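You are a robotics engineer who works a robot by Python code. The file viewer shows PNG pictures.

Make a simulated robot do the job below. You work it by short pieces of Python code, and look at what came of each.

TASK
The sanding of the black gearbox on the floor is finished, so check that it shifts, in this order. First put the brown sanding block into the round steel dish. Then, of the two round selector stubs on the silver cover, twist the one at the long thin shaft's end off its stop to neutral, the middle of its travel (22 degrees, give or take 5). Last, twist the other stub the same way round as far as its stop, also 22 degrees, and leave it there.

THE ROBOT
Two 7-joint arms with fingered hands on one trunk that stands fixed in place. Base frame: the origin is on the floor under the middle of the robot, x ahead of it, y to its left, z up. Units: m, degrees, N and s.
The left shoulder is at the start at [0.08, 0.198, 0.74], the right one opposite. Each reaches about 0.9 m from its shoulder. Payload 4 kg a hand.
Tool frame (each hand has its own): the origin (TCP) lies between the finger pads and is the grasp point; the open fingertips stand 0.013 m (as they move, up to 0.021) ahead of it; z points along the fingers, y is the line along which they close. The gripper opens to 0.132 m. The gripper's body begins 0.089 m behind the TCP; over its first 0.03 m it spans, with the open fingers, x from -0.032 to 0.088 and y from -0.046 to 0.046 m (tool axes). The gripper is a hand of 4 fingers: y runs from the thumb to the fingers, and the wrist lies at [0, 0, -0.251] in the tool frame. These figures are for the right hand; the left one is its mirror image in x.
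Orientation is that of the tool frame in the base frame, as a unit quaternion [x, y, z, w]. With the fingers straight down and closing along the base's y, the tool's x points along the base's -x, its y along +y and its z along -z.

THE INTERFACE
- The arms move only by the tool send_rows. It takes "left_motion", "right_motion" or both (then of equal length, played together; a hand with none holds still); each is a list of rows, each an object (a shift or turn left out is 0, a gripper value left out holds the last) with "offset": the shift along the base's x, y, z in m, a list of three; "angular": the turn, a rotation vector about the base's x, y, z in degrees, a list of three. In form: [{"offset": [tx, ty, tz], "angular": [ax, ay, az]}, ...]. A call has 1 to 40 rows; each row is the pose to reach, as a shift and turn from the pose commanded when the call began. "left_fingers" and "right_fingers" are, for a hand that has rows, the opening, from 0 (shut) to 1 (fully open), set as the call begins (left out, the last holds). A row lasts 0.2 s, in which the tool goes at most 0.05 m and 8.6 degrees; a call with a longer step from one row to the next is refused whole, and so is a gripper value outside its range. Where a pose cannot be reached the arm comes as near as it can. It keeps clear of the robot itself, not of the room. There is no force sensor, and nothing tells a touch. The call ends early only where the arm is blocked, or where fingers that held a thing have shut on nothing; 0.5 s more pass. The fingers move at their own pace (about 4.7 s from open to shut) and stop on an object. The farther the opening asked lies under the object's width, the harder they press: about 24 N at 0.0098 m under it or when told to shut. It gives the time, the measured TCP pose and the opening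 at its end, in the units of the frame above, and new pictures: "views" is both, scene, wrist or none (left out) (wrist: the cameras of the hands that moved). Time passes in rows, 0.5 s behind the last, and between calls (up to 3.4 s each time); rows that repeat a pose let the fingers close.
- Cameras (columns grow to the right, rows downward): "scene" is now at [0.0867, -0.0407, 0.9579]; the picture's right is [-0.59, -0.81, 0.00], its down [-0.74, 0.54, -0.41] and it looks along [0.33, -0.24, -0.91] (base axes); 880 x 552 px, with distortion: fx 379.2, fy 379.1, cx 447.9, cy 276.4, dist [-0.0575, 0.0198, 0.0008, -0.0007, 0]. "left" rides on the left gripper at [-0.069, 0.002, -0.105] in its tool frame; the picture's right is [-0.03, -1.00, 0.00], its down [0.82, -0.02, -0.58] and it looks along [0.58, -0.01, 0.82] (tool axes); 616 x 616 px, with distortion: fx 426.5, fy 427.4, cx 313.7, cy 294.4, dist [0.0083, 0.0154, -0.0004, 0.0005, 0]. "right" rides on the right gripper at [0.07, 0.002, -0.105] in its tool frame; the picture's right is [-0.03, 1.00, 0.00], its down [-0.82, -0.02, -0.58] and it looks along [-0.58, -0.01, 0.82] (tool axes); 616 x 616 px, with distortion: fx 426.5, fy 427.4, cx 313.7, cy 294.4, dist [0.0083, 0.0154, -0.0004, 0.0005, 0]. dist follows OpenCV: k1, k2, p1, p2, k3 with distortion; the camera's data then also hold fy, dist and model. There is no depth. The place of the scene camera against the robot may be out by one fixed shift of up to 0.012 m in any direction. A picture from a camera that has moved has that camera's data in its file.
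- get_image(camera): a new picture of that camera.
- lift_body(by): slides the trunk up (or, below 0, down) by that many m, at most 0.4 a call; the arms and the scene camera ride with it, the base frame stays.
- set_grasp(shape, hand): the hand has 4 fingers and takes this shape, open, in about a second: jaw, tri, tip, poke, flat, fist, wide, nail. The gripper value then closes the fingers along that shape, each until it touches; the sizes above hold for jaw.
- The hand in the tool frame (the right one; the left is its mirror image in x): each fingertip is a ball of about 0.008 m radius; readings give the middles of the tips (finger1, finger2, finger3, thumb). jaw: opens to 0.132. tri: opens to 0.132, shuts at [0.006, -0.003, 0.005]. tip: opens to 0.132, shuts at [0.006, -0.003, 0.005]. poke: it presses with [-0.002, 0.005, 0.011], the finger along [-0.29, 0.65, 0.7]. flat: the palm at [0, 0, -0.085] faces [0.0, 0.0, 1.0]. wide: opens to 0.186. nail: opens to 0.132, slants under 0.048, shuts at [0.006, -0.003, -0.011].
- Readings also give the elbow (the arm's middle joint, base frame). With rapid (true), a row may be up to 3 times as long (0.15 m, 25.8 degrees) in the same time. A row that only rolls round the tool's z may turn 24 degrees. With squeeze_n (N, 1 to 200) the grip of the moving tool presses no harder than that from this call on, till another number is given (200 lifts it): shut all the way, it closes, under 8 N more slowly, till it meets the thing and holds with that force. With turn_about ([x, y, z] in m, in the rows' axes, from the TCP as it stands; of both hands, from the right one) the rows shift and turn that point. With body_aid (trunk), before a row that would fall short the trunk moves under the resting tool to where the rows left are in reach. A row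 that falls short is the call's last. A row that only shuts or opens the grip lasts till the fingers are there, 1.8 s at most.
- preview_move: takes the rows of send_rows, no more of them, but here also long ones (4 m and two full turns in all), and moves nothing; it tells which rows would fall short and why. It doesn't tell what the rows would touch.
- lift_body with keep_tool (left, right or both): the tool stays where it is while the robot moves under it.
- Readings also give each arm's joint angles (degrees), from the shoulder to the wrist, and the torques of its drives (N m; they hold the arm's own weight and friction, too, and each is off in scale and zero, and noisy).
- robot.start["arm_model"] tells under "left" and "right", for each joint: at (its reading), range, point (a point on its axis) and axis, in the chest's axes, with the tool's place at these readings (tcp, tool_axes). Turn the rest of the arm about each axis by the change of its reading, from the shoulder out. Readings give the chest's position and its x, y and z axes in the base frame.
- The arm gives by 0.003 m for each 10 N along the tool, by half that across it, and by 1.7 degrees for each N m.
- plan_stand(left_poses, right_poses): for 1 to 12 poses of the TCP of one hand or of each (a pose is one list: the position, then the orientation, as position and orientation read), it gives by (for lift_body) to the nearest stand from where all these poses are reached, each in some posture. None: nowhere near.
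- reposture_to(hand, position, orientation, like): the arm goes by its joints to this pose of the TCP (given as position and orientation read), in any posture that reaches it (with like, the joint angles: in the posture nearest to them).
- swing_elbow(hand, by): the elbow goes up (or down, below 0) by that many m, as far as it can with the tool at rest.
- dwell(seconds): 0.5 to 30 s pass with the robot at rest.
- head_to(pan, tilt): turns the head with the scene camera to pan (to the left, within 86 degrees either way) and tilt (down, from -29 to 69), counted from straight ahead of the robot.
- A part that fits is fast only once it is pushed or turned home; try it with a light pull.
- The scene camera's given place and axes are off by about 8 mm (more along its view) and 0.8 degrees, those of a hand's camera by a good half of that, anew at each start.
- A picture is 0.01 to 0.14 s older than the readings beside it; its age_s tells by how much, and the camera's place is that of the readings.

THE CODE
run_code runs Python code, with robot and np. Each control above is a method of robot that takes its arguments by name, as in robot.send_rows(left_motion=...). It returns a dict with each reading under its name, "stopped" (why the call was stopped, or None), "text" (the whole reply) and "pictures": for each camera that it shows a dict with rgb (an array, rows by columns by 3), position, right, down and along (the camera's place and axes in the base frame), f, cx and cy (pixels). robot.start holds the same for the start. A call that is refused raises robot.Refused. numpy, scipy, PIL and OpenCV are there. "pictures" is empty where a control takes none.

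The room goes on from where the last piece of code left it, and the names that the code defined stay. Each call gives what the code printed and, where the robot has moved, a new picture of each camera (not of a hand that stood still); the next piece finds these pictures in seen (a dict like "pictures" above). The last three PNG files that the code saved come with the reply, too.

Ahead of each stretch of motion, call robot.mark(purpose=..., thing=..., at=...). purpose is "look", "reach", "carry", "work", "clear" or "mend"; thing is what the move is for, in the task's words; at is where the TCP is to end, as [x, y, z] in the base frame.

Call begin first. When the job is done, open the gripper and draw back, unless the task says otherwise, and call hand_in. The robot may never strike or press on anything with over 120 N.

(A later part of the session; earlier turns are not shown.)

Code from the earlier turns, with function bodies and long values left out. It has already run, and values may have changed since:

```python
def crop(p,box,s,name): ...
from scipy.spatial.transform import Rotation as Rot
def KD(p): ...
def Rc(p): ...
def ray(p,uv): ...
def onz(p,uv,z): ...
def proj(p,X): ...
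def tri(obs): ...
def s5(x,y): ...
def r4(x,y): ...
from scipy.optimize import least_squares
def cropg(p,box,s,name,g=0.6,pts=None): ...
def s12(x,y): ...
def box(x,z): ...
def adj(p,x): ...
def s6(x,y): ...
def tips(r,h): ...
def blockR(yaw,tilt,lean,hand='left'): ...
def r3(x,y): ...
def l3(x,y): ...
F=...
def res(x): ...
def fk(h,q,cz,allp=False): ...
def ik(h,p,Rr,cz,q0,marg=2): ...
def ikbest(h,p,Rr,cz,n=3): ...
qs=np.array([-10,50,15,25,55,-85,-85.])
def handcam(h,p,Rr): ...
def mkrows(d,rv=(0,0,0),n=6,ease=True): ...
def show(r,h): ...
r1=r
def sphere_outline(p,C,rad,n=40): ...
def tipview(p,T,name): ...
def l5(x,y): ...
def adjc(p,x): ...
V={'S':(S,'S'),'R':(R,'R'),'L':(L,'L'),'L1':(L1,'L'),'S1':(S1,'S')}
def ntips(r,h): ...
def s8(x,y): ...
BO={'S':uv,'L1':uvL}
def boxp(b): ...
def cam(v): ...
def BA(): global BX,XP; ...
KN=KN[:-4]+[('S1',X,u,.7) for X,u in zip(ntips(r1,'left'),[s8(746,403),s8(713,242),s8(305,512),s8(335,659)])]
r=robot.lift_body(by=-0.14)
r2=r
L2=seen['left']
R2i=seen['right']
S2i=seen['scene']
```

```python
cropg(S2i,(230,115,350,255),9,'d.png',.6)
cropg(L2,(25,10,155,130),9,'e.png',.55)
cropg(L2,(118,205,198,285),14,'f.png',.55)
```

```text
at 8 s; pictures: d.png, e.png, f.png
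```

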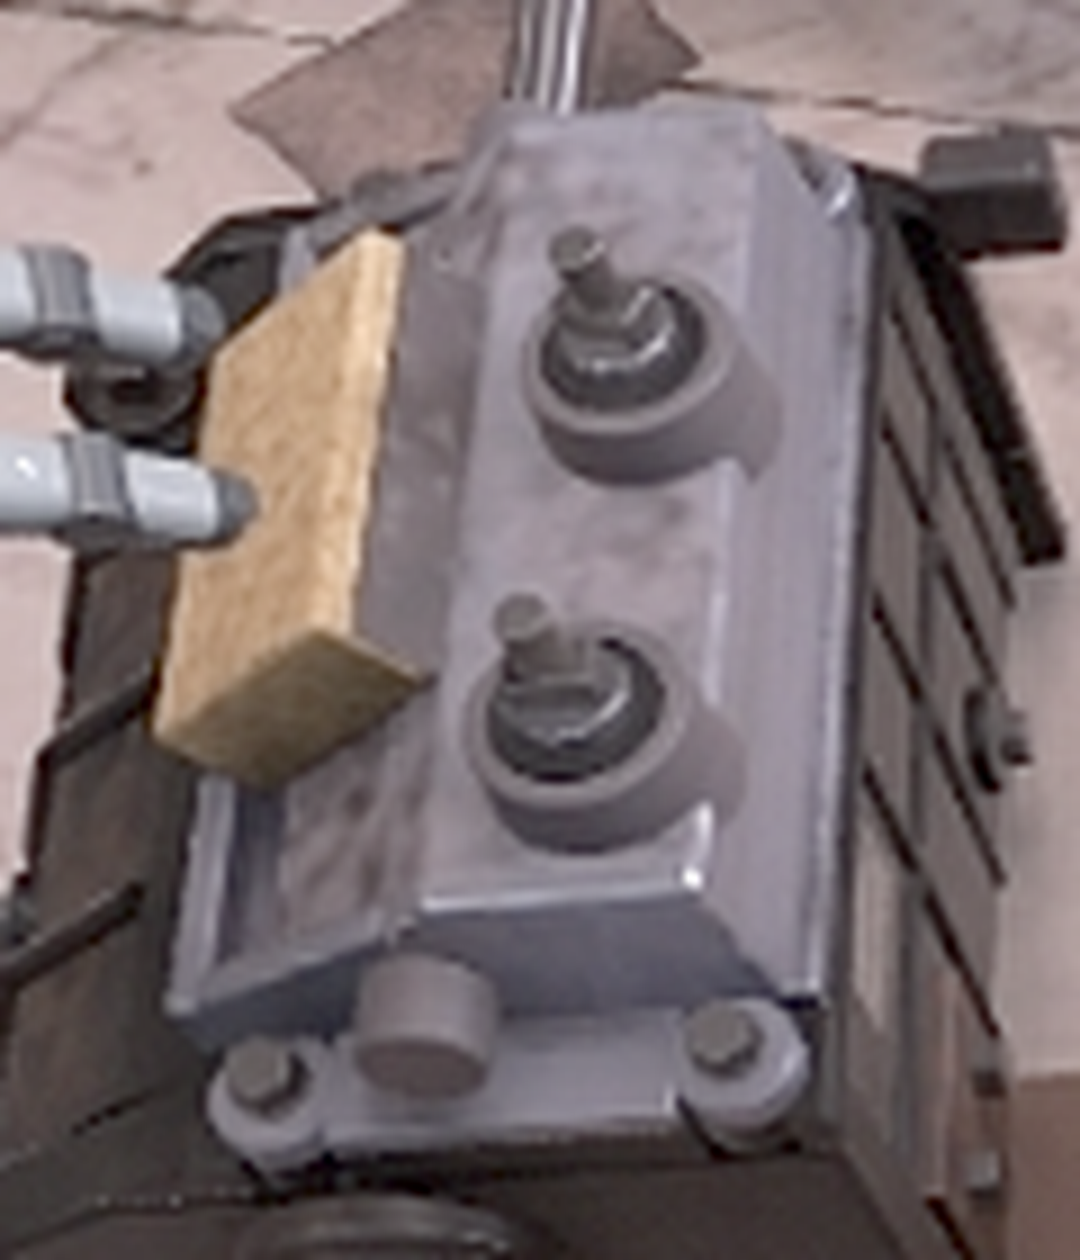

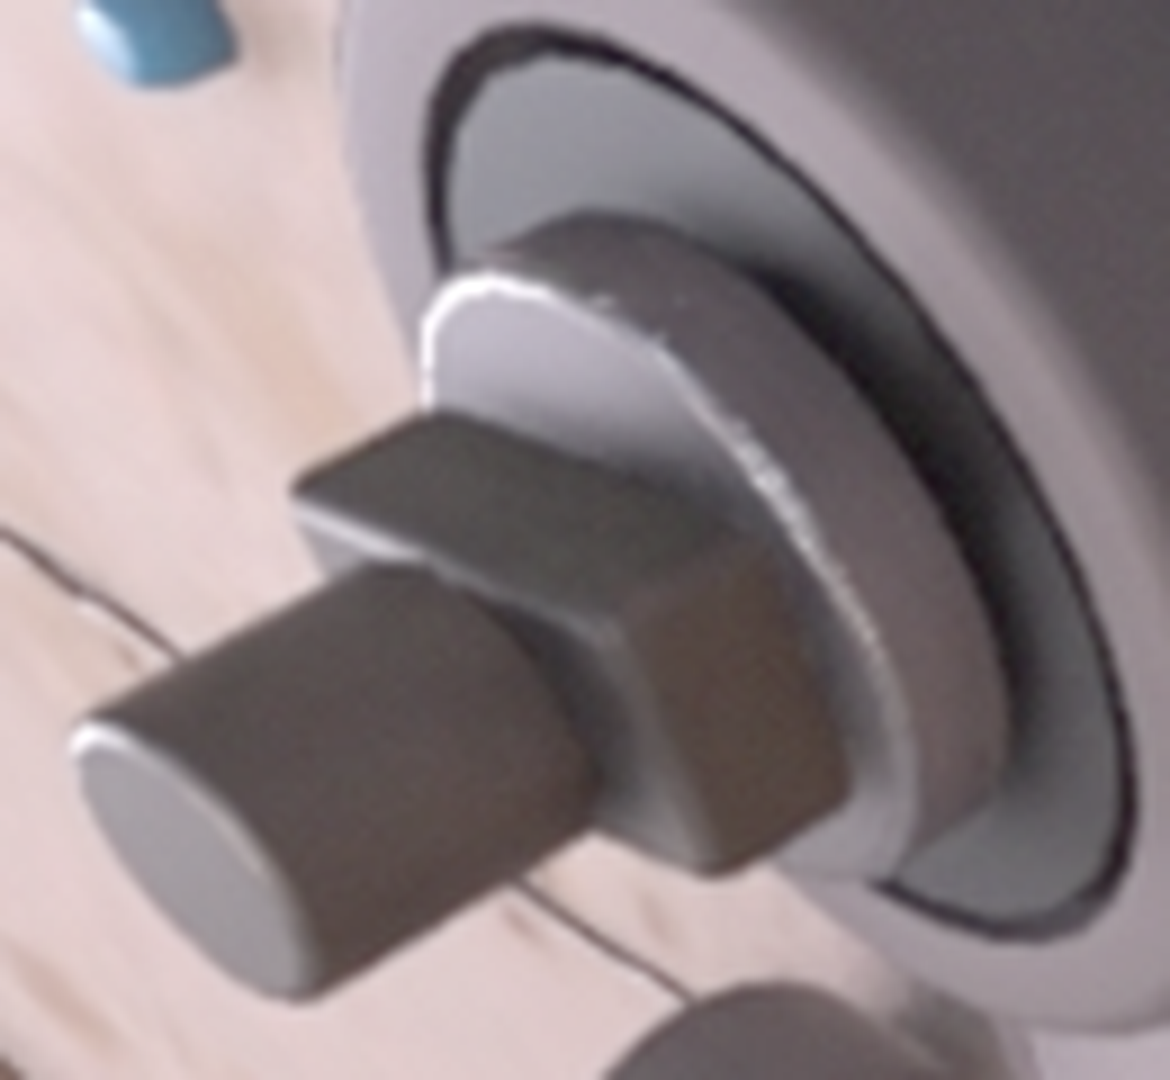

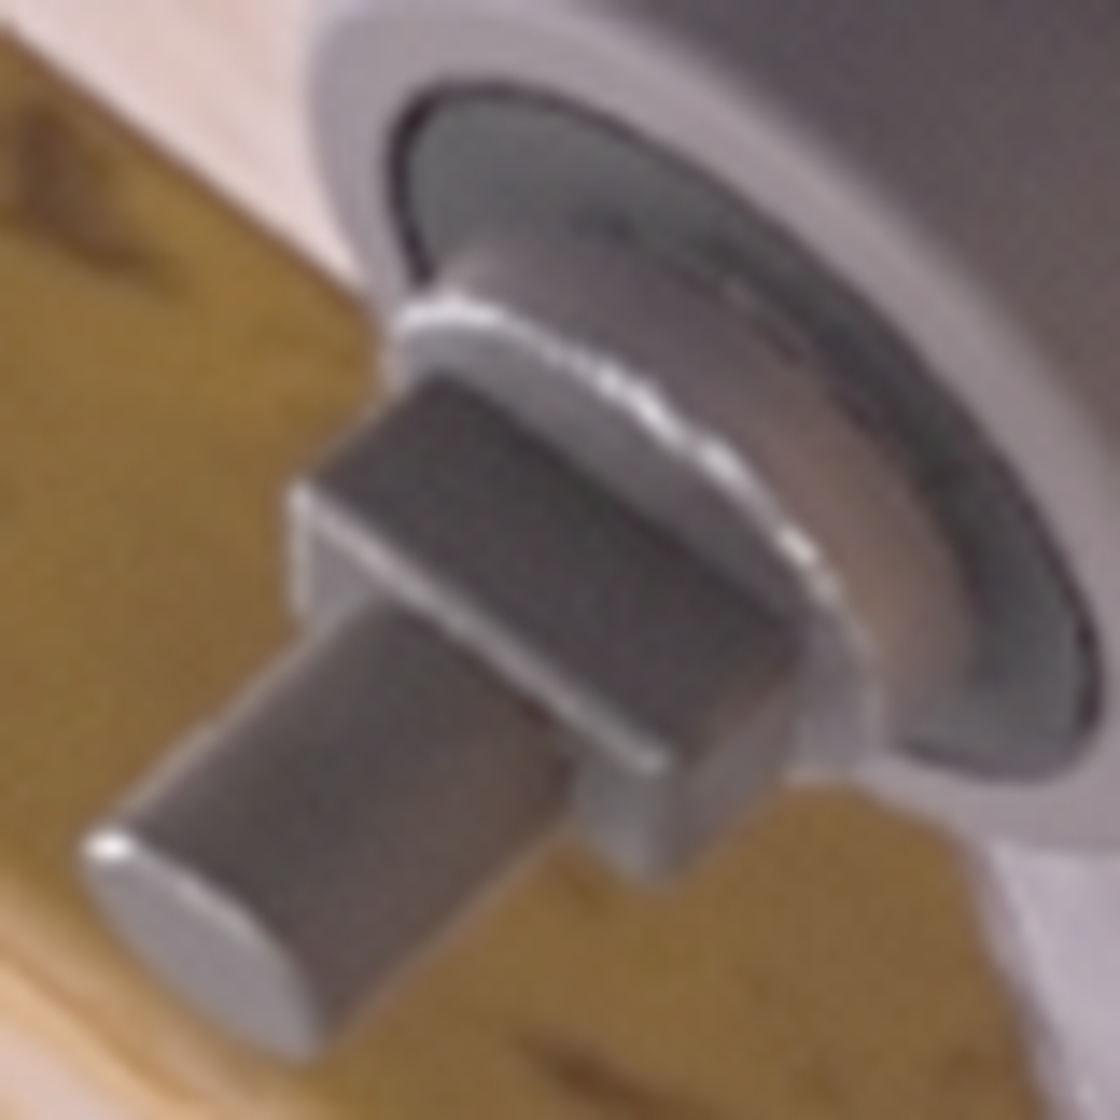

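```python
def C(x0,y0,s): return lambda x,y:(x0+x/s-.5,y0+y/s-.5)
V.update({'L2':(L2,'L'),'R2':(R2i,'R'),'S2':(S2i,'S')})
a=C(210,100,5);b=C(20,0,5);c_=C(200,70,3);d=C(230,115,9);e_=C(25,10,9);f_=C(118,205,14);g_=C(262,62,12)
BO['L2']=np.array([a(217,1104),a(724,1074),a(855,338),a(74,364),a(80,160),a(806,146)])
BO['S2']=np.array([d(368,222),d(np.nan,np.nan),d(150,735),d(322,626),d(432,682),d(262,795)])
F['stub1'].update({'L2':f_(200,943),'S2':d(576,251)})
F['boss1'].update({'L2':f_(743,430),'S2':d(627,348)})
F['stub2']={'L2':e_(198,860),'S2':d(521,617),'S':s12(513,668)}
F['boss2']={'L2':e_(778,480),'S2':d(577,712),'S':s12(571,757)}
F['dish']['R2']=c_(601,449);F['c1']['R2']=c_(604,930);F['c2']['R2']=c_(37,693)
F['blue']={'R':(127,195.5),'R2':(72.5,256.5),'L2':b(112,60)}
F['cov']['S2']=d(757,104)
BA()
Xd=XP['dish']
print('bottom r',[np.linalg.norm(onz(cam('R2'),c_(*u),Xd[2])-Xd).round(4) for u in [(265,440),(955,350),(640,82),(570,718)]])
rim=[c_(*u) for u in [(184,500),(700,35),(1102,340),(590,852),(330,187),(300,755),(1000,145)]]
f=least_squares(lambda x:[np.linalg.norm((onz(cam('R2'),u,x[0])-Xd)[:2])-x[1] for u in rim],[.16,.07]);print('rim',f.x,f.fun.round(4))
# keys: corners (sx,sy,top?) ; key frame x = short axis (away from robot), y = long axis (to left)
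def keyp(c,ang,dm,sx,sy,top): return np.r_[c[:2],0]+Rot.from_euler('z',ang,degrees=True).apply([sx*dm[0]/2,sy*dm[1]/2,0])+[0,0,dm[2] if top else dm[3]]
o2=[('L2',e_(287,490),-1,-1,1),('L2',e_(612,622),-1,1,1),('L2',e_(712,888),1,1,1),('L2',e_(432,405),-1,-1,0),('L2',e_(762,535),-1,1,0),('L2',e_(855,800),1,1,0)]
o1=[('L2',f_(290,478),-1,-1,1),('L2',f_(662,768),-1,1,1),('L2',f_(660,898),1,1,1),('L2',f_(440,365),-1,-1,0),('L2',f_(803,632),-1,1,0),
    ('L1',g_(218,622),-1,-1,1),('L1',g_(452,812),-1,1,1),('L1',g_(402,942),1,1,1),('L1',g_(290,565),-1,-1,0),('L1',g_(520,742),-1,1,0)]
def kres(x):
    r=[]
    for ob,c,an in((o1,x[6:8],x[0]),(o2,x[8:10],x[1])):
        for v,u,sx,sy,t in ob: r+=list(proj(cam(v),keyp(c,an,x[2:6],sx,sy,t))[0]-u)
    return np.r_[r,(x[6:8]-XP['stub1'][:2])/.0005,(x[8:10]-XP['stub2'][:2])/.0005]
k=least_squares(kres,np.r_[-30,-30,.01,.02,.24,.232,XP['stub1'][:2],XP['stub2'][:2]],x_scale='jac');print('keys',k.x.round(4),np.abs(k.fun).max())
dd=XP['stub1']-XP['stub2'];print('axis',np.degrees(np.arctan2(dd[1],dd[0])),np.linalg.norm(dd))
BR=Rot.from_euler('ZYX',BX[3:6],degrees=True);Bc=BX[:3]
# lip: lines along the block; intersect in the block's cross-section
def cs(v,u):
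    o,dv=ray(cam(v),u);return BR.inv().apply(o-Bc),BR.inv().apply(dv)
for v,u in [('L2',a(862,20)),('L2',a(965,20)),('L1',l5(1118,10)),('L1',l5(1190,10)),('S2',d(222,850)),('S2',d(190,850))]:
    o,dv=cs(v,u); print(v,[(n,(o+dv*(n-o[2])/dv[2])[:2].round(4).tolist()) for n in(-.012,-.006,0,.006)])
```

```text
dish R [-1.5  1.6]
tip L1 [-0.4 -1.5]
tip L1 [0.2 1.5]
tip R [ 0.1 -2.5]
S [-0.0088 -0.0079  0.0204 -0.4789  0.0865 -0.8806]
R [ 0.0045 -0.0029 -0.0003 -0.8221 -0.0852  0.2089]
L [-0.0004 -0.0014  0.0014  0.5143 -0.0118 -0.2016]
box [  0.7084  -0.0309   0.2066 -29.5494   0.1662 -34.6046   0.1083   0.0607
   0.0255] 41.33926101577964
stub1 [ 0.6877 -0.1042  0.2586]
boss1 [ 0.6876 -0.1042  0.2277]
shaft [ 1.0143 -0.2026  0.1094]
dish [ 0.4454 -0.2107  0.1224]
c1 [ 0.5885 -0.1949  0.1112]
c2 [ 0.5072 -0.3298  0.1115]
c3 [ 0.3673 -0.062   0.1103]
cov [ 0.7533 -0.1626  0.2114]
hole [ 0.5811 -0.1241  0.0225]
spot [ 0.6921 -0.2004  0.0001]
plug [ 0.6936 -0.1522  0.0414]
stub2 [ 0.6065 -0.0542  0.2592]
boss2 [ 0.6053 -0.0541  0.2285]
blue [ 0.5322 -0.4819  0.006 ]
bottom r [np.float64(0.0637), np.float64(0.0632), np.float64(0.0628), np.float64(0.065)]
rim [0.15382937 0.07488672] [ 0.0007 -0.0001 -0.0008 -0.0001  0.0004  0.0007 -0.0008]
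keys [-50.9155 -30.2494   0.0108   0.0175   0.2443   0.2366   0.6879  -0.1037
   0.6068  -0.0546] 1.1172488709685346
axis -31.629905029131177 0.09534144128252119
L2 [(-0.012, [-0.066, 0.0334]), (-0.006, [-0.0696, 0.0318]), (0, [-0.0732, 0.0303]), (0.006, [-0.0769, 0.0287])]
L2 [(-0.012, [-0.0657, 0.0419]), (-0.006, [-0.0694, 0.04]), (0, [-0.073, 0.0381]), (0.006, [-0.0767, 0.0363])]
L1 [(-0.012, [-0.057, 0.0345]), (-0.006, [-0.0593, 0.0319]), (0, [-0.0616, 0.0292]), (0.006, [-0.0639, 0.0266])]
L1 [(-0.012, [-0.0568, 0.0431]), (-0.006, [-0.0591, 0.0403]), (0, [-0.0614, 0.0374]), (0.006, [-0.0637, 0.0346])]
S2 [(-0.012, [-0.0634, 0.0433]), (-0.006, [-0.0718, 0.0316]), (0, [-0.0802, 0.02]), (0.006, [-0.0886, 0.0083])]
S2 [(-0.012, [-0.0568, 0.0573]), (-0.006, [-0.0653, 0.0454]), (0, [-0.0739, 0.0335]), (0.006, [-0.0824, 0.0216])]
at 8 s; pictures: none, as the robot has not moved
```

```python
def pose(r,h): return np.array(r[h+'_position']),Rot.from_quat(r[h+'_orientation'])
pR,RR=pose(r2,'right'); tgt=np.array([.55,-.37,.31]); Rt=blockR(-15,0,0,'right')
rows=mkrows(tgt-pR,(Rt*RR.inv()).as_rotvec(degrees=True),n=8)
pv=robot.preview_move(right_motion=rows); print(pv['text'])
if 'every row is in reach' in pv['text']:
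    robot.mark(purpose='reach',thing="selector stub at the long thin shaft's end (leaving the dish free)",at=tgt.tolist())
    r=robot.set_grasp(shape='tri',hand='right'); show(r,'right')
    r=robot.send_rows(right_motion=rows,right_fingers=0.25); show(r,'right'); r3=r
    cmdR=(tgt,Rt)
```

```text
every row is in reach
right fingertips at the last pose, as now bent (base frame): [[0.551, -0.294, 0.305], [0.586, -0.304, 0.305], [0.548, -0.447, 0.305], [0.513, -0.437, 0.305]]
{'stopped': None, 't': 9.0, 'right_position': [0.4089, -0.2623, 0.2391], 'right_orientation': [0.0, 1.0, 0.0, -0.001], 'right_grip_width': 0.1319, 'right_shape': 'tri', 'right_fingertips': [[0.0179, 0.0744, 0.0046], [-0.0187, 0.0744, 0.0049], [-0.0184, -0.0737, 0.0054], [0.0176, -0.073, 0.0051]], 'right_joint angles': [11.3, -36.4, 84.2, 70.4, 104.7, 165.0, 3.5], 'right_joint torques': [1.21, 7.87, 11.83, 6.06, 0.01, 0.15, 0.17], 'right_elbow': [0.1312, -0.209, 0.3782], 'trunk travel left (down, up)': [-0.006, 0.834], 'chest position': [0.0017, -0.0009, 0.6002]}
{'stopped': None, 't': 11.6, 'right_position': [0.5506, -0.3712, 0.3086], 'right_orientation': [0.128, 0.992, 0.0, -0.001], 'right_grip_width': 0.0337, 'right_shape': 'tri', 'right_fingertips': [[0.0184, 0.0247, 0.005], [-0.0188, 0.0236, 0.0048], [-0.0187, -0.0239, 0.0046], [0.0179, -0.0245, 0.0049]], 'right_joint angles': [20.2, 14.5, 67.7, 36.0, 105.7, 164.1, 10.2], 'right_joint torques': [1.08, 18.63, 12.83, 6.13, -0.01, 0.2, 0.18], 'right_elbow': [0.2833, -0.2665, 0.4522], "right joints allow a turn about the tool's z of": [160.0, -200.0], 'trunk travel left (down, up)': [-0.006, 0.834], 'chest position': [0.0021, -0.0012, 0.6002]}
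at 12 s; pictures: scene, right
```

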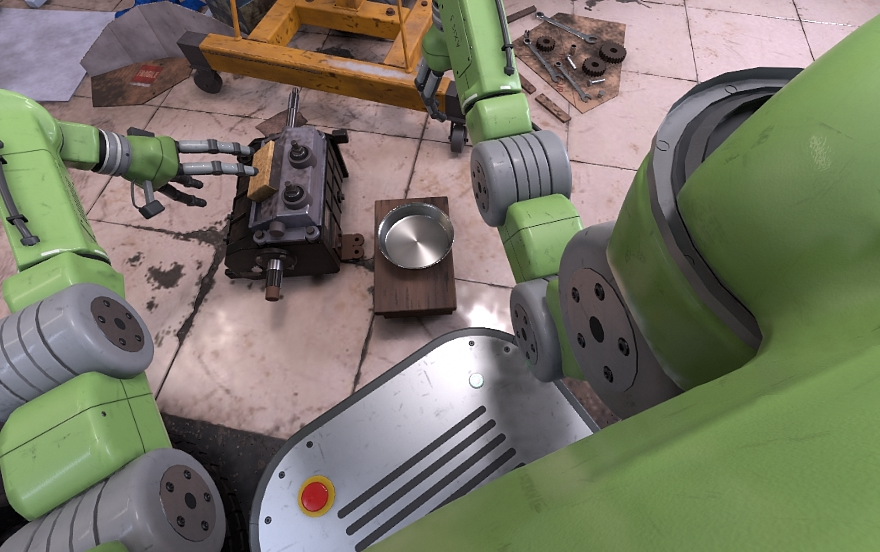

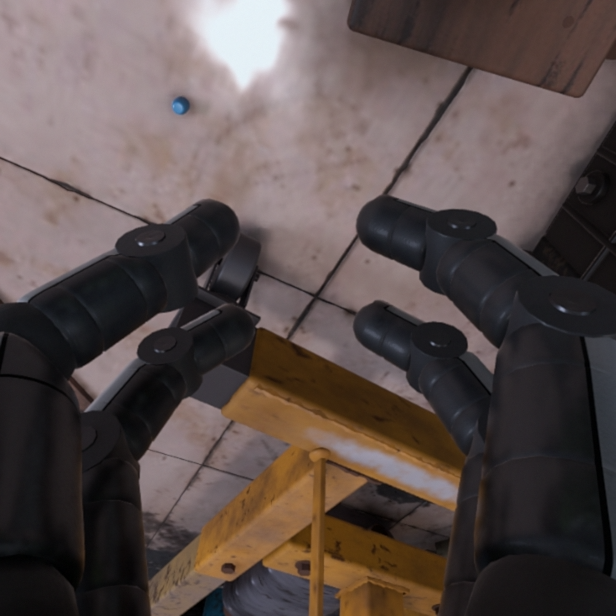

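```python
show(r3,'left'); pL,RL=pose(r3,'left')
def row(p,Rr,p0,R0): return {'offset':[float(x) for x in p-p0],'angular':[float(x) for x in (Rr*R0.inv()).as_rotvec(degrees=True)]}
def grasp(tilt,lean,lnear,nlow):
    Rr=blockR(BX[3],tilt,lean); Rb=BR.inv()*Rr
    T=Rb.apply(np.array([[-.018,.038,.005],[.018,.038,.005],[.018,-.038,.005],[-.018,-.038,.005]]))
    off=np.array([lnear-T[3,0],-(T[0,1]+T[3,1])/2,nlow-T[3,2]])
    return Bc+BR.apply(off),Rr,off,Rb,T+off
for g in [(29,16,-.033,.004),(29,18,-.033,.004),(30,20,-.031,.004),(33,35,-.002,.006)]:
    p,Rr,off,Rb,T=grasp(*g); q,e=ik('left',p,Rr,.60,qs); ps=fk('left',q,.6,True)[2]
    print(g,p.round(4),T.round(4).tolist(),round(e,4),np.linalg.norm(ps[5]-ps[1]).round(3))
    D=Rot.from_euler('z',-45,degrees=True); pd=Xd+[0,0,.0128]+D.apply(off); Rd=D*Rb
    print(robot.preview_move(left_motion=[row(p,Rr,pL,RL),row(p+[0,0.02,.07],Rr,pL,RL),row(pd+[0,0,.12],Rd,pL,RL),row(pd,Rd,pL,RL)])['text'])
```

```text
{'stopped': None, 't': 11.6, 'left_position': [0.6773, 0.0373, 0.2687], 'left_orientation': [0.931, -0.203, 0.099, 0.287], 'left_grip_width': 0.1316, 'left_shape': 'jaw', 'left_fingertips': [[-0.0179, 0.0745, 0.0054], [0.0181, 0.0735, 0.0051], [0.0183, -0.0742, 0.0047], [-0.0181, -0.0743, 0.0051]], 'left_joint angles': [-1.6, 36.7, 44.2, 16.2, 70.8, -110.7, -74.6], 'left_joint torques': [0.13, 23.56, 9.72, 5.55, 0.43, 0.33, -0.03], 'left_elbow': [0.3502, 0.1927, 0.4738], 'trunk travel left (down, up)': [-0.006, 0.834], 'chest position': [0.0021, -0.0012, 0.6002]}
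(29, 16, -0.033, 0.004) [ 0.6959 -0.0182  0.2155] [[-0.0331, -0.0378, -0.0034], [0.0015, -0.0388, 0.0065], [0.0016, 0.0368, 0.014], [-0.033, 0.0378, 0.004]] 0.0 0.643
every row is in reach
left fingertips at the last pose, as now bent (base frame): [[0.369, -0.24, 0.129], [0.393, -0.266, 0.139], [0.498, -0.162, 0.153], [0.474, -0.136, 0.143]]
(29, 18, -0.033, 0.004) [ 0.6957 -0.0177  0.216 ] [[-0.0331, -0.0378, -0.0034], [0.0011, -0.039, 0.0077], [0.0012, 0.0367, 0.0152], [-0.033, 0.0378, 0.004]] 0.0 0.635
every row is in reach
left fingertips at the last pose, as now bent (base frame): [[0.369, -0.24, 0.129], [0.393, -0.265, 0.14], [0.497, -0.161, 0.154], [0.474, -0.136, 0.143]]
(30, 20, -0.031, 0.004) [ 0.6976 -0.0179  0.2169] [[-0.0311, -0.0379, -0.0021], [0.0027, -0.0389, 0.0103], [0.0028, 0.0368, 0.0164], [-0.031, 0.0379, 0.004]] 0.0 0.631
every row is in reach
left fingertips at the last pose, as now bent (base frame): [[0.371, -0.242, 0.131], [0.394, -0.267, 0.143], [0.499, -0.163, 0.155], [0.475, -0.138, 0.142]]
(33, 35, -0.002, 0.006) [ 0.7222 -0.0264  0.2228] [[-0.0021, -0.038, 0.0039], [0.0273, -0.0386, 0.0246], [0.0274, 0.0374, 0.0267], [-0.002, 0.038, 0.006]] 0.0 0.611
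every row is in reach
left fingertips at the last pose, as now bent (base frame): [[0.391, -0.263, 0.138], [0.411, -0.284, 0.159], [0.516, -0.179, 0.163], [0.496, -0.158, 0.143]]
at 12 s; pictures: scene
```

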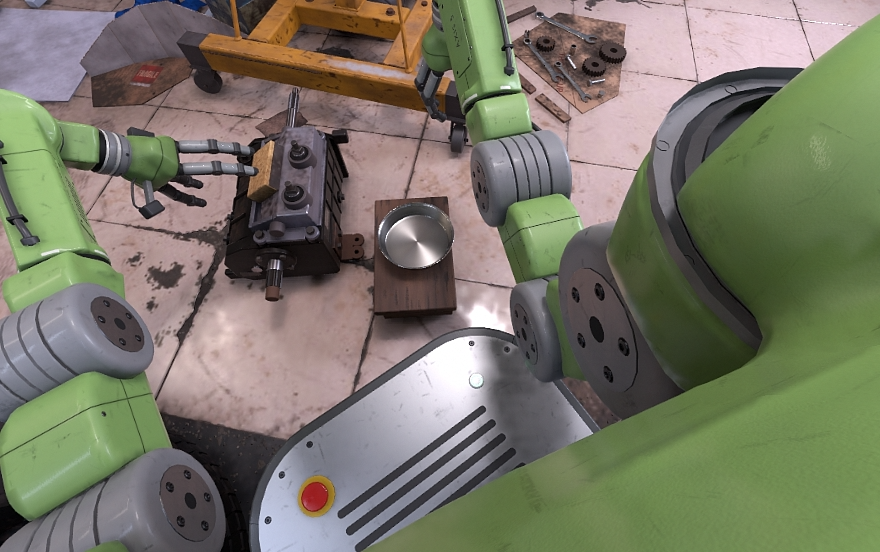

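```python
pg,Rg,off,Rb,T=grasp(28.5,16,-.033,.004); print(T.round(4))
robot.mark(purpose='reach',thing='brown sanding block',at=pg.tolist())
r=robot.send_rows(left_motion=mkrows(pg-pL,(Rg*RL.inv()).as_rotvec(degrees=True),n=9),left_fingers=0.59); show(r,'left'); r4=r
cmdL=(pg,Rg)
print(pg, BR.inv().apply(tips(r,'left')-Bc).round(4))
```

```text
[[-0.0331 -0.0378 -0.0041]
 [ 0.0015 -0.0389  0.0059]
 [ 0.0016  0.0367  0.0139]
 [-0.033   0.0378  0.004 ]]
{'stopped': None, 't': 14.5, 'left_position': [0.696, -0.0201, 0.2156], 'left_orientation': [0.937, -0.211, 0.07, 0.27], 'left_grip_width': 0.0775, 'left_shape': 'jaw', 'left_fingertips': [[-0.0181, 0.0473, 0.0042], [0.0186, 0.047, 0.0051], [0.0176, -0.0468, 0.0043], [-0.0186, -0.0465, 0.0052]], 'left_joint angles': [-7.7, 59.4, 12.4, 13.3, 61.8, -96.8, -82.5], 'left_joint torques': [0.45, 25.97, 9.04, 5.25, 0.47, 0.19, 0.06], 'left_elbow': [0.394, 0.1542, 0.4908], "left joints allow a turn about the tool's z of": [90.0, -260.0], 'trunk travel left (down, up)': [-0.009, 0.831], 'chest position': [0.0009, -0.0014, 0.5952]}
[ 0.69578777 -0.01837889  0.21528401] [[-0.0323 -0.0484 -0.005 ]
 [ 0.0031 -0.0492  0.0045]
 [ 0.002   0.044   0.015 ]
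 [-0.0325  0.0449  0.004 ]]
at 15 s; pictures: scene, left
```

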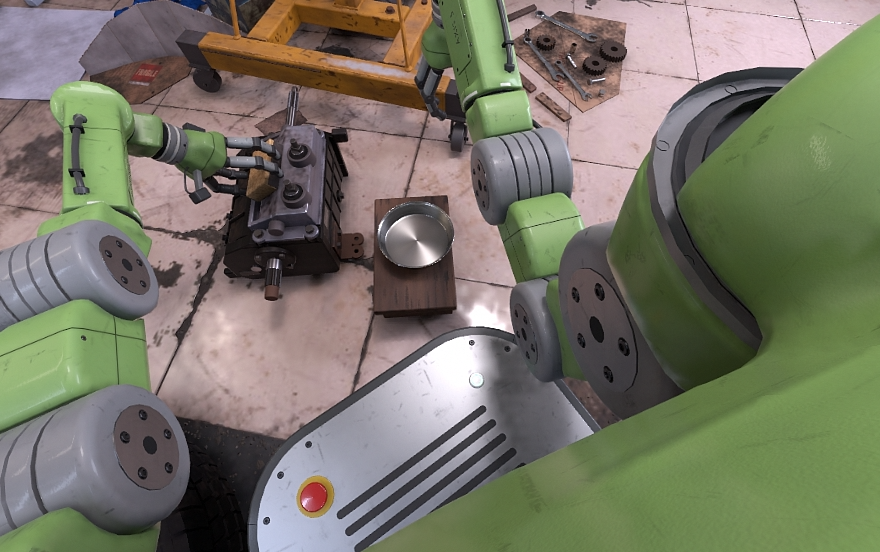

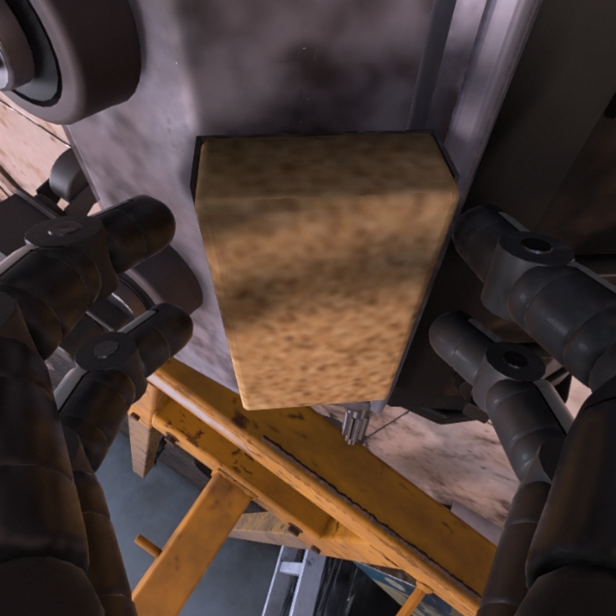

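```python
L4=seen['left']; V['L4']=(L4,'L')
u4=np.array([(244,412),(389,400),(461,189),(192,200),(196,135),(432,129)],float)
print(proj(cam('L4'),boxp(BX)).round(1))
def fitbox(cm,u,b0):
    o=least_squares(lambda x:np.nan_to_num(proj(cm,boxp(np.r_[x,BX[6:]]))-u).ravel(),b0[:6],x_scale='jac'); return o.x,np.abs(o.fun).max()
bx,er=fitbox(cam('L4'),u4,BX); dlt=BR.inv().apply(bx[:3]-Bc); print(bx.round(4),er,dlt.round(4))
if np.abs(dlt).max()<0.003:
    sh=BR.apply([0,.002+dlt[1],min(dlt[2],0)])
    r=robot.send_rows(left_motion=mkrows(sh,n=4),left_fingers=0.36,squeeze_n=18); show(r,'left'); r5=r
    cmdL=(pg+sh,Rg)
    print(BR.inv().apply(tips(r,'left')-Bc).round(4))
```

```text
[[244.9 409.4]
 [389.7 397.7]
 [467.3 184.7]
 [192.9 196.5]
 [200.9 132. ]
 [436.2 124.6]]
[  0.7091  -0.0319   0.2072 -29.2598  -0.0762 -34.6452] 2.475283422618304 [ 0.0012 -0.0008  0.0001]
{'stopped': None, 't': 16.1, 'left_position': [0.6954, -0.0172, 0.2158], 'left_orientation': [0.937, -0.213, 0.069, 0.27], 'left_grip_width': 0.057, 'left_shape': 'jaw', 'left_fingertips': [[-0.0183, 0.0362, 0.0043], [0.018, 0.0353, 0.0046], [0.0178, -0.0373, 0.0045], [-0.0184, -0.0351, 0.0055]], 'left_joint angles': [-7.6, 59.8, 11.8, 13.3, 61.7, -96.7, -82.8], 'left_joint torques': [-0.14, 26.5, 9.22, 4.68, 0.54, 0.18, 0.18], 'left_elbow': [0.3918, 0.1526, 0.4911], "left joints allow a turn about the tool's z of": [90.0, -260.0], 'trunk travel left (down, up)': [-0.009, 0.831], 'chest position': [0.001, -0.0014, 0.5952]}
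[[-0.0346 -0.0356 -0.0025]
 [ 0.0004 -0.0359  0.0074]
 [ 0.0004  0.0363  0.0152]
 [-0.0341  0.0354  0.004 ]]
at 16 s; pictures: scene, left
```

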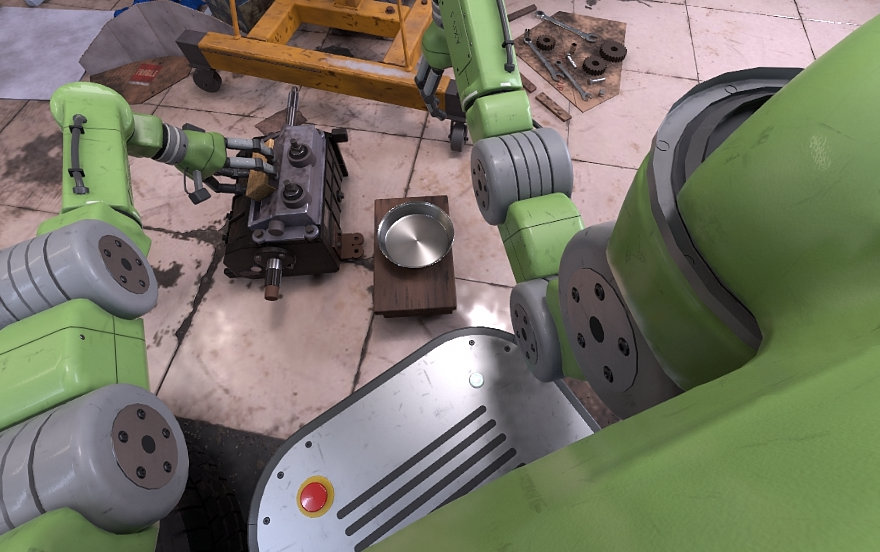

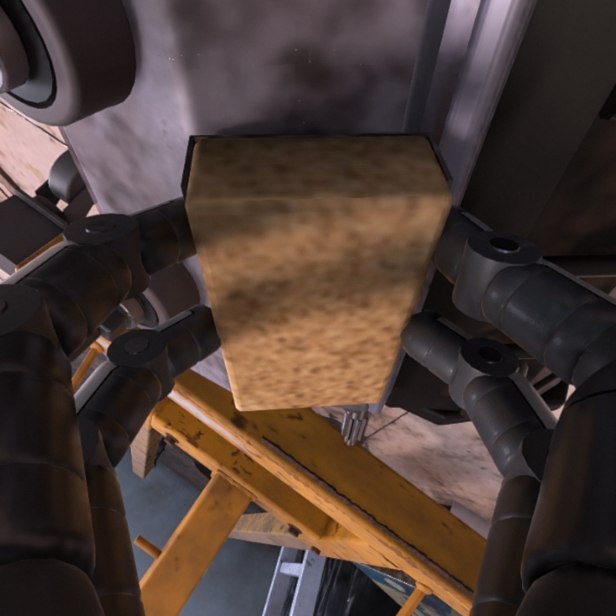

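```python
from scipy.interpolate import PchipInterpolator
def path(p0,R0,wps,ks):
    # wps: list of (p,R); ks: the row numbers at which they are passed
    Y=np.array([np.zeros(6)]+[np.r_[p-p0,(Rr*R0.inv()).as_rotvec(degrees=True)] for p,Rr in wps])
    f=PchipInterpolator([0]+list(ks),Y); Z=f(np.arange(0,ks[-1]+1)); dZ=np.diff(Z,axis=0)
    print('max step',np.linalg.norm(dZ[:,:3],axis=1).max().round(4),np.linalg.norm(dZ[:,3:],axis=1).max().round(1))
    return [{'offset':z[:3].tolist(),'angular':z[3:].tolist()} for z in Z[1:]]
def slerp(Ra,Rb_,s): return Rot.from_rotvec((Rb_*Ra.inv()).as_rotvec()*s)*Ra
p5,R5=pose(r5,'left'); Bn=Rot.from_euler('ZYX',bx[3:6],degrees=True)
off=Bn.inv().apply(p5-bx[:3]); Rb=Bn.inv()*R5
D=Rot.from_euler('z',-72,degrees=True); pd=Xd+[0,0,.0128]+D.apply(off); Rd=D*Rb
p0,R0=cmdL
wps=[(p0+[0,.005,.018],R0),(p0+[-.025,.012,.085],slerp(R0,Rd,.15)),(np.array([.575,-.06,.315]),slerp(R0,Rd,.55)),(pd+[.022,.028,.135],slerp(R0,Rd,.95)),(pd+[0,0,.045],Rd)]
rows=path(p0,R0,wps,[2,6,10,15,19])
pv=robot.preview_move(left_motion=rows); print(pv['text'])
if 'every row is in reach' in pv['text']:
    robot.mark(purpose='carry',thing='brown sanding block',at=pd.tolist())
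    r=robot.send_rows(left_motion=rows); show(r,'left'); r6=r; cmdL=wps[-1]; print(cmdL[0])
```

```text
max step 0.0366 6.3
every row is in reach
left fingertips at the last pose, as now bent (base frame): [[0.401, -0.189, 0.178], [0.412, -0.222, 0.187], [0.48, -0.2, 0.195], [0.469, -0.167, 0.185]]
{'stopped': None, 't': 20.4, 'left_position': [0.4387, -0.1924, 0.1915], 'left_orientation': [0.793, -0.591, 0.14, 0.04], 'left_grip_width': 0.0569, 'left_shape': 'jaw', 'left_fingertips': [[-0.0183, 0.0362, 0.0043], [0.018, 0.0353, 0.0046], [0.0178, -0.0373, 0.0045], [-0.0184, -0.0351, 0.0055]], 'left_joint angles': [-46.6, -4.5, 68.4, 41.4, 35.9, -107.4, -82.3], 'left_joint torques': [0.52, 15.14, 9.44, 6.1, -0.09, 0.2, -0.07], 'left_elbow': [0.1851, 0.0858, 0.3875], "left joints allow a turn about the tool's z of": [100.0, -260.0], 'trunk travel left (down, up)': [-0.009, 0.831], 'chest position': [0.0011, -0.001, 0.5965]}
[ 0.4395942  -0.19239062  0.19081346]
at 20 s; pictures: scene, left
```

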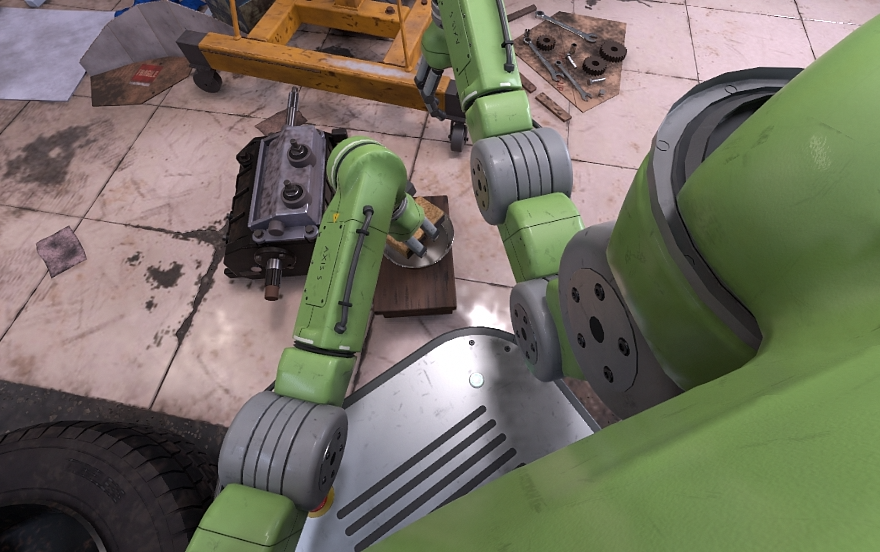

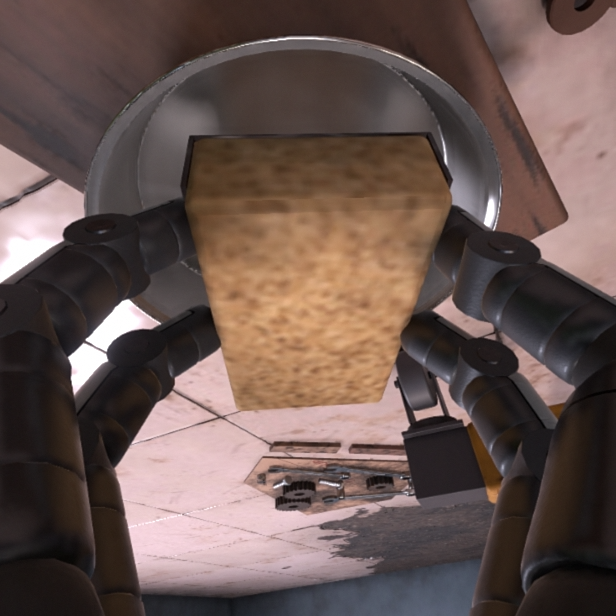

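```python
L6=seen['left']; V['L6']=(L6,'L'); cm=cam('L6')
t=np.linspace(0,2*np.pi,72); circ=lambda c,r_,z:np.c_[c[0]+r_*np.cos(t),c[1]+r_*np.sin(t),z+0*t]
u6=np.array([(237,412),(382,402),(453,192),(184,200),(189,135),(430,132)],float)
b6,er=fitbox(cm,u6,np.r_[Xd+[0,0,.058],-72,0,0]); print(b6.round(4),er,Xd)
cropg(L6,(60,20,600,360),2,'a.png',.7,np.vstack([proj(cm,circ(Xd,.0637,Xd[2])),proj(cm,circ(Xd,.0749,.1538)),proj(cm,XP['c1'])]))
```

```text
[  0.4436  -0.2096   0.1812 -72.6749   0.2838   0.4075] 3.3751195584068228 [ 0.44541185 -0.21066309  0.12240166]
at 20 s; pictures: a.png
```

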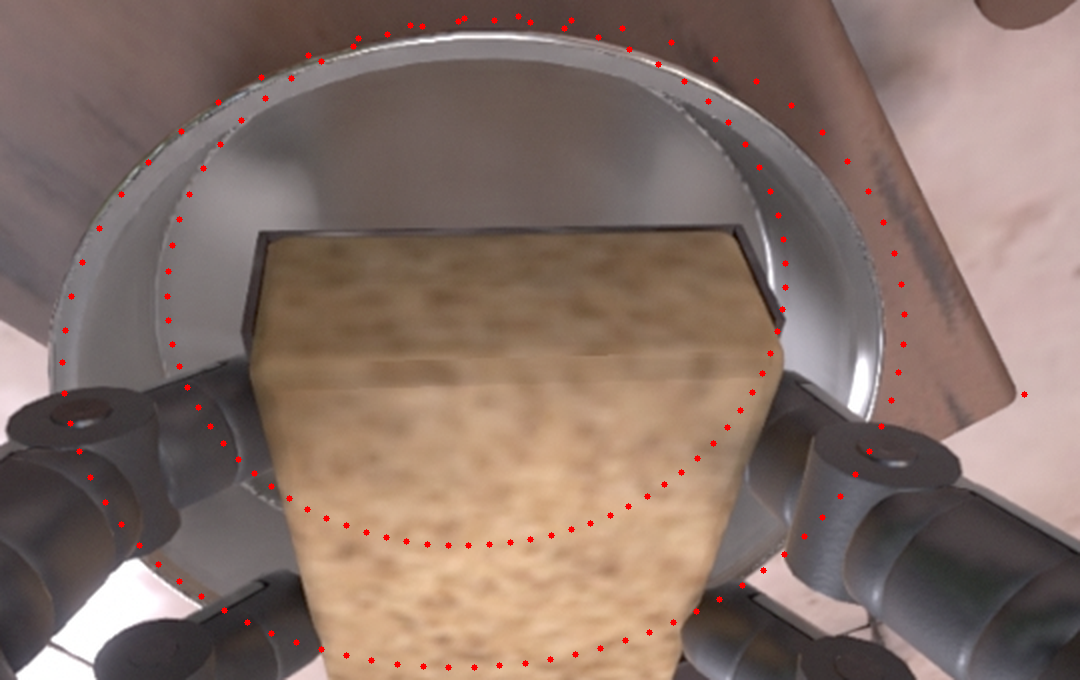

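```python
h_=C(60,20,2)
rim6=[h_(*u) for u in [(49,370),(497,31),(885,340),(133,168),(300,62),(760,112),(860,228),(785,549),(180,595)]]
bot6=[h_(*u) for u in [(157,300),(772,280),(195,165),(720,130),(260,494)]]
def dres(x): return [np.linalg.norm(onz(cm,u,x[2]+.0314)[:2]-x[:2])-.0749 for u in rim6]+[np.linalg.norm(onz(cm,u,x[2])[:2]-x[:2])-.0637 for u in bot6]
o=least_squares(dres,Xd); print(o.x.round(4),o.fun.round(4)); Xd6=o.x
dv=Xd6+[0,0,.0128]-b6[:3]; dv[2]=min(Xd[2],Xd6[2])+.0135-b6[2]; print(dv)
if np.linalg.norm(Xd6-Xd)<.007:
    r=robot.send_rows(left_motion=path(cmdL[0],cmdL[1],[(cmdL[0]+dv*[1,1,.55],cmdL[1]),(cmdL[0]+dv,cmdL[1])],[2,6])); show(r,'left'); r7=r; cmdL=(cmdL[0]+dv,cmdL[1]); print(cmdL[0])
```

```text
[ 0.4432 -0.2127  0.1229] [-0.0002 -0.0001 -0.0004  0.0002  0.0002 -0.0003 -0.0004  0.0001 -0.0003
 -0.0005  0.      0.0003  0.001   0.0006]
[-0.00037644 -0.00309822 -0.04529924]
max step 0.0144 0.0
{'stopped': None, 't': 21.8, 'left_position': [0.4391, -0.1967, 0.1572], 'left_orientation': [0.792, -0.591, 0.149, 0.04], 'left_grip_width': 0.0568, 'left_shape': 'jaw', 'left_fingertips': [[-0.0175, 0.0361, 0.004], [0.0184, 0.0355, 0.0039], [0.0174, -0.0361, 0.0037], [-0.0183, -0.0359, 0.0038]], 'left_joint angles': [-46.9, -4.2, 63.4, 41.8, 32.5, -100.3, -85.6], 'left_joint torques': [-0.07, 5.33, 2.47, 0.56, 0.2, 0.54, -0.06], 'left_elbow': [0.1834, 0.088, 0.3753], "left joints allow a turn about the tool's z of": [90.0, -260.0], 'trunk travel left (down, up)': [-0.005, 0.835], 'chest position': [-0.0001, 0.0001, 0.5975]}
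[ 0.43921776 -0.19548884  0.14551422]
at 22 s; pictures: scene, left
```

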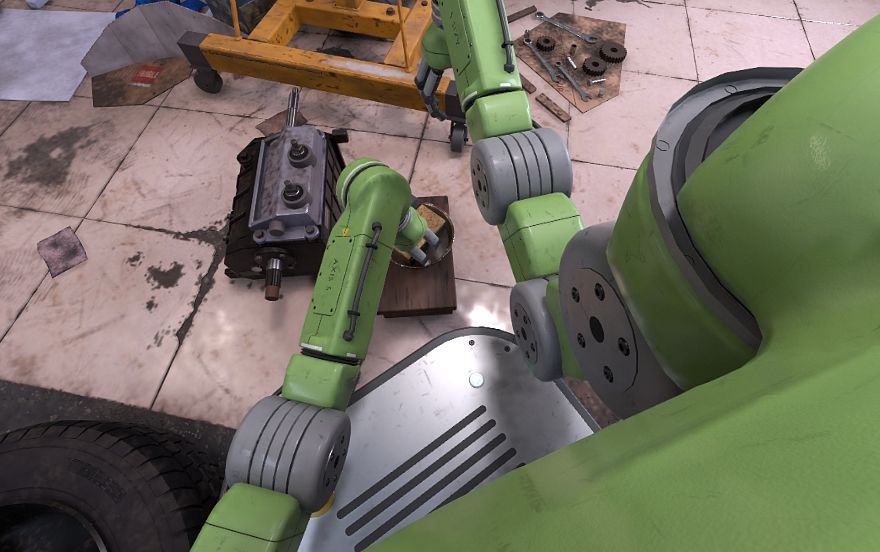

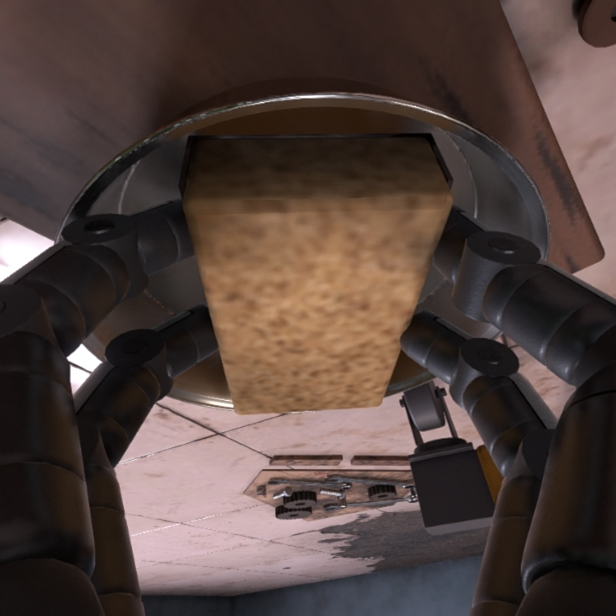

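```python
L7=seen['left']; V['L7']=(L7,'L'); cm=cam('L7')
u7=np.array([(236,416),(381,406),(454,194),(182,201),(189,136),(432,133)],float)
b7,er=fitbox(cm,u7,b6); print(b7.round(4),er)
cropg(L7,(30,70,616,440),2,'a.png',.55,np.vstack([proj(cm,circ(Xd6,.0637,Xd6[2])),proj(cm,circ(Xd6,.0749,Xd6[2]+.0314)),proj(cm,XP['c1']+Xd6-Xd)]))
cropg(seen['scene'],(360,180,470,290),8,'b.png',.7)
def wrench(h,ra,rb):
    q=np.array(rb[h+'_joint angles']); p,M=fk(h,q,.6); J=[]
    for i in range(7):
        dq=q.copy();dq[i]+=.01;p2,M2=fk(h,dq,.6);J.append(np.r_[p2-p,Rot.from_matrix(M2@M.T).as_rotvec()]/np.radians(.01))
    w=np.array([.3,.5,.3,.2,.06,.06,.06])
    return np.linalg.lstsq(np.array(J)/w[:,None],-(np.array(rb[h+'_joint torques'])-ra[h+'_joint torques'])/w,rcond=None)[0].round(2)
print(wrench('left',r6,r7))
```

```text
[  0.4425  -0.2129   0.1491 -72.8771  -0.9845   1.1346] 3.6047643807062286
[ 4.8  -3.46 17.42  2.25  1.92 -0.06]
at 22 s; pictures: a.png, b.png
```

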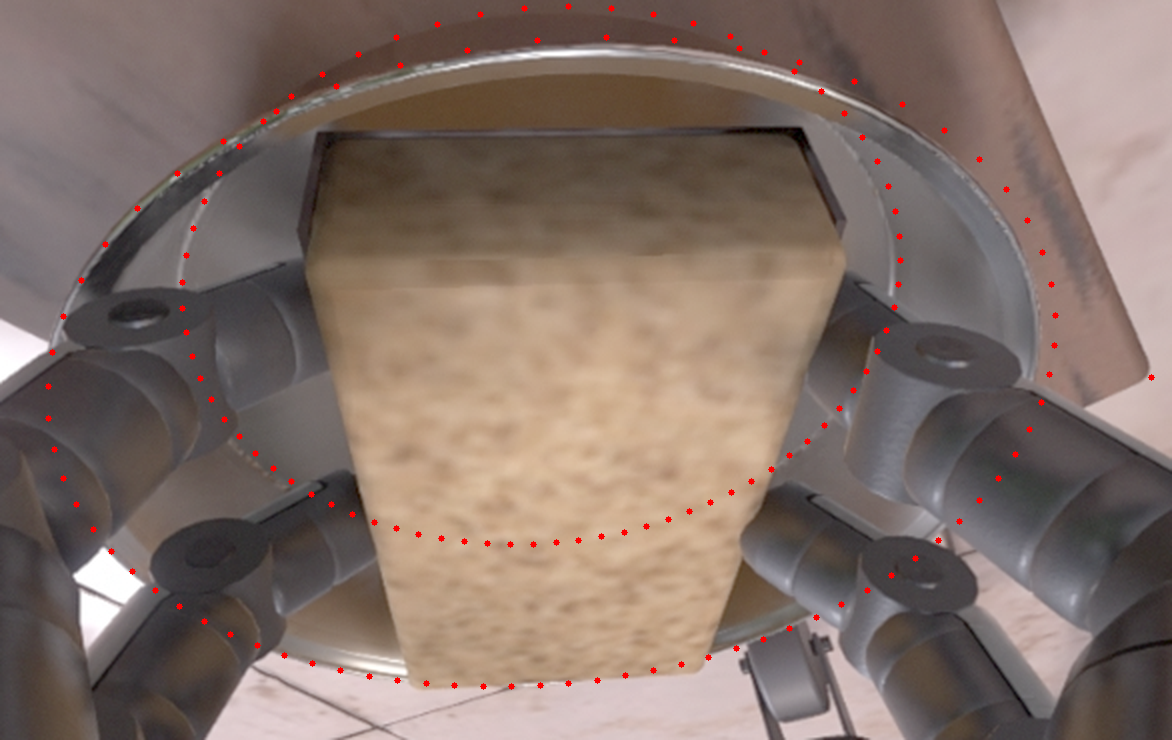

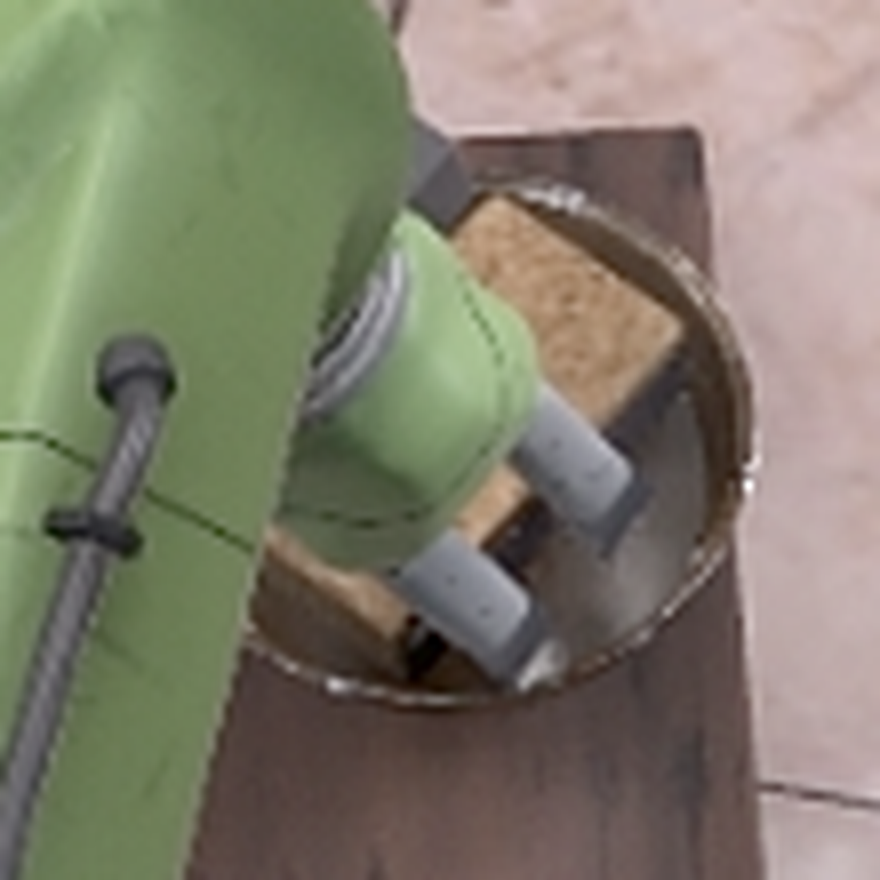

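```python
p0,R0=cmdL; up=p0+[-.004,.008,.075]
robot.mark(purpose='clear',thing='brown sanding block',at=up.tolist())
r=robot.send_rows(left_motion=path(p0,R0,[(p0+[0,0,.008],R0),(p0+[0,0,.013],R0),(up,R0)],[1,3,7]),left_fingers=0.54); show(r,'left'); r8=r; cmdL=(up,R0); print(up)
```

```text
max step 0.0228 0.0
{'stopped': None, 't': 23.8, 'left_position': [0.4354, -0.1902, 0.2206], 'left_orientation': [0.793, -0.59, 0.143, 0.039], 'left_grip_width': 0.0717, 'left_shape': 'jaw', 'left_fingertips': [[-0.0171, 0.0444, 0.0059], [0.0187, 0.044, 0.0052], [0.0175, -0.0436, 0.0057], [-0.018, -0.0437, 0.0051]], 'left_joint angles': [-46.8, -6.4, 73.3, 42.2, 38.2, -112.3, -79.7], 'left_joint torques': [0.14, 15.7, 9.11, 5.08, 0.04, 0.11, 0.0], 'left_elbow': [0.1834, 0.0896, 0.393], "left joints allow a turn about the tool's z of": [100.0, -260.0], 'trunk travel left (down, up)': [-0.005, 0.835], 'chest position': [0.0019, -0.0001, 0.5967]}
[ 0.43521776 -0.18748884  0.22051422]
at 24 s; pictures: scene, left
```

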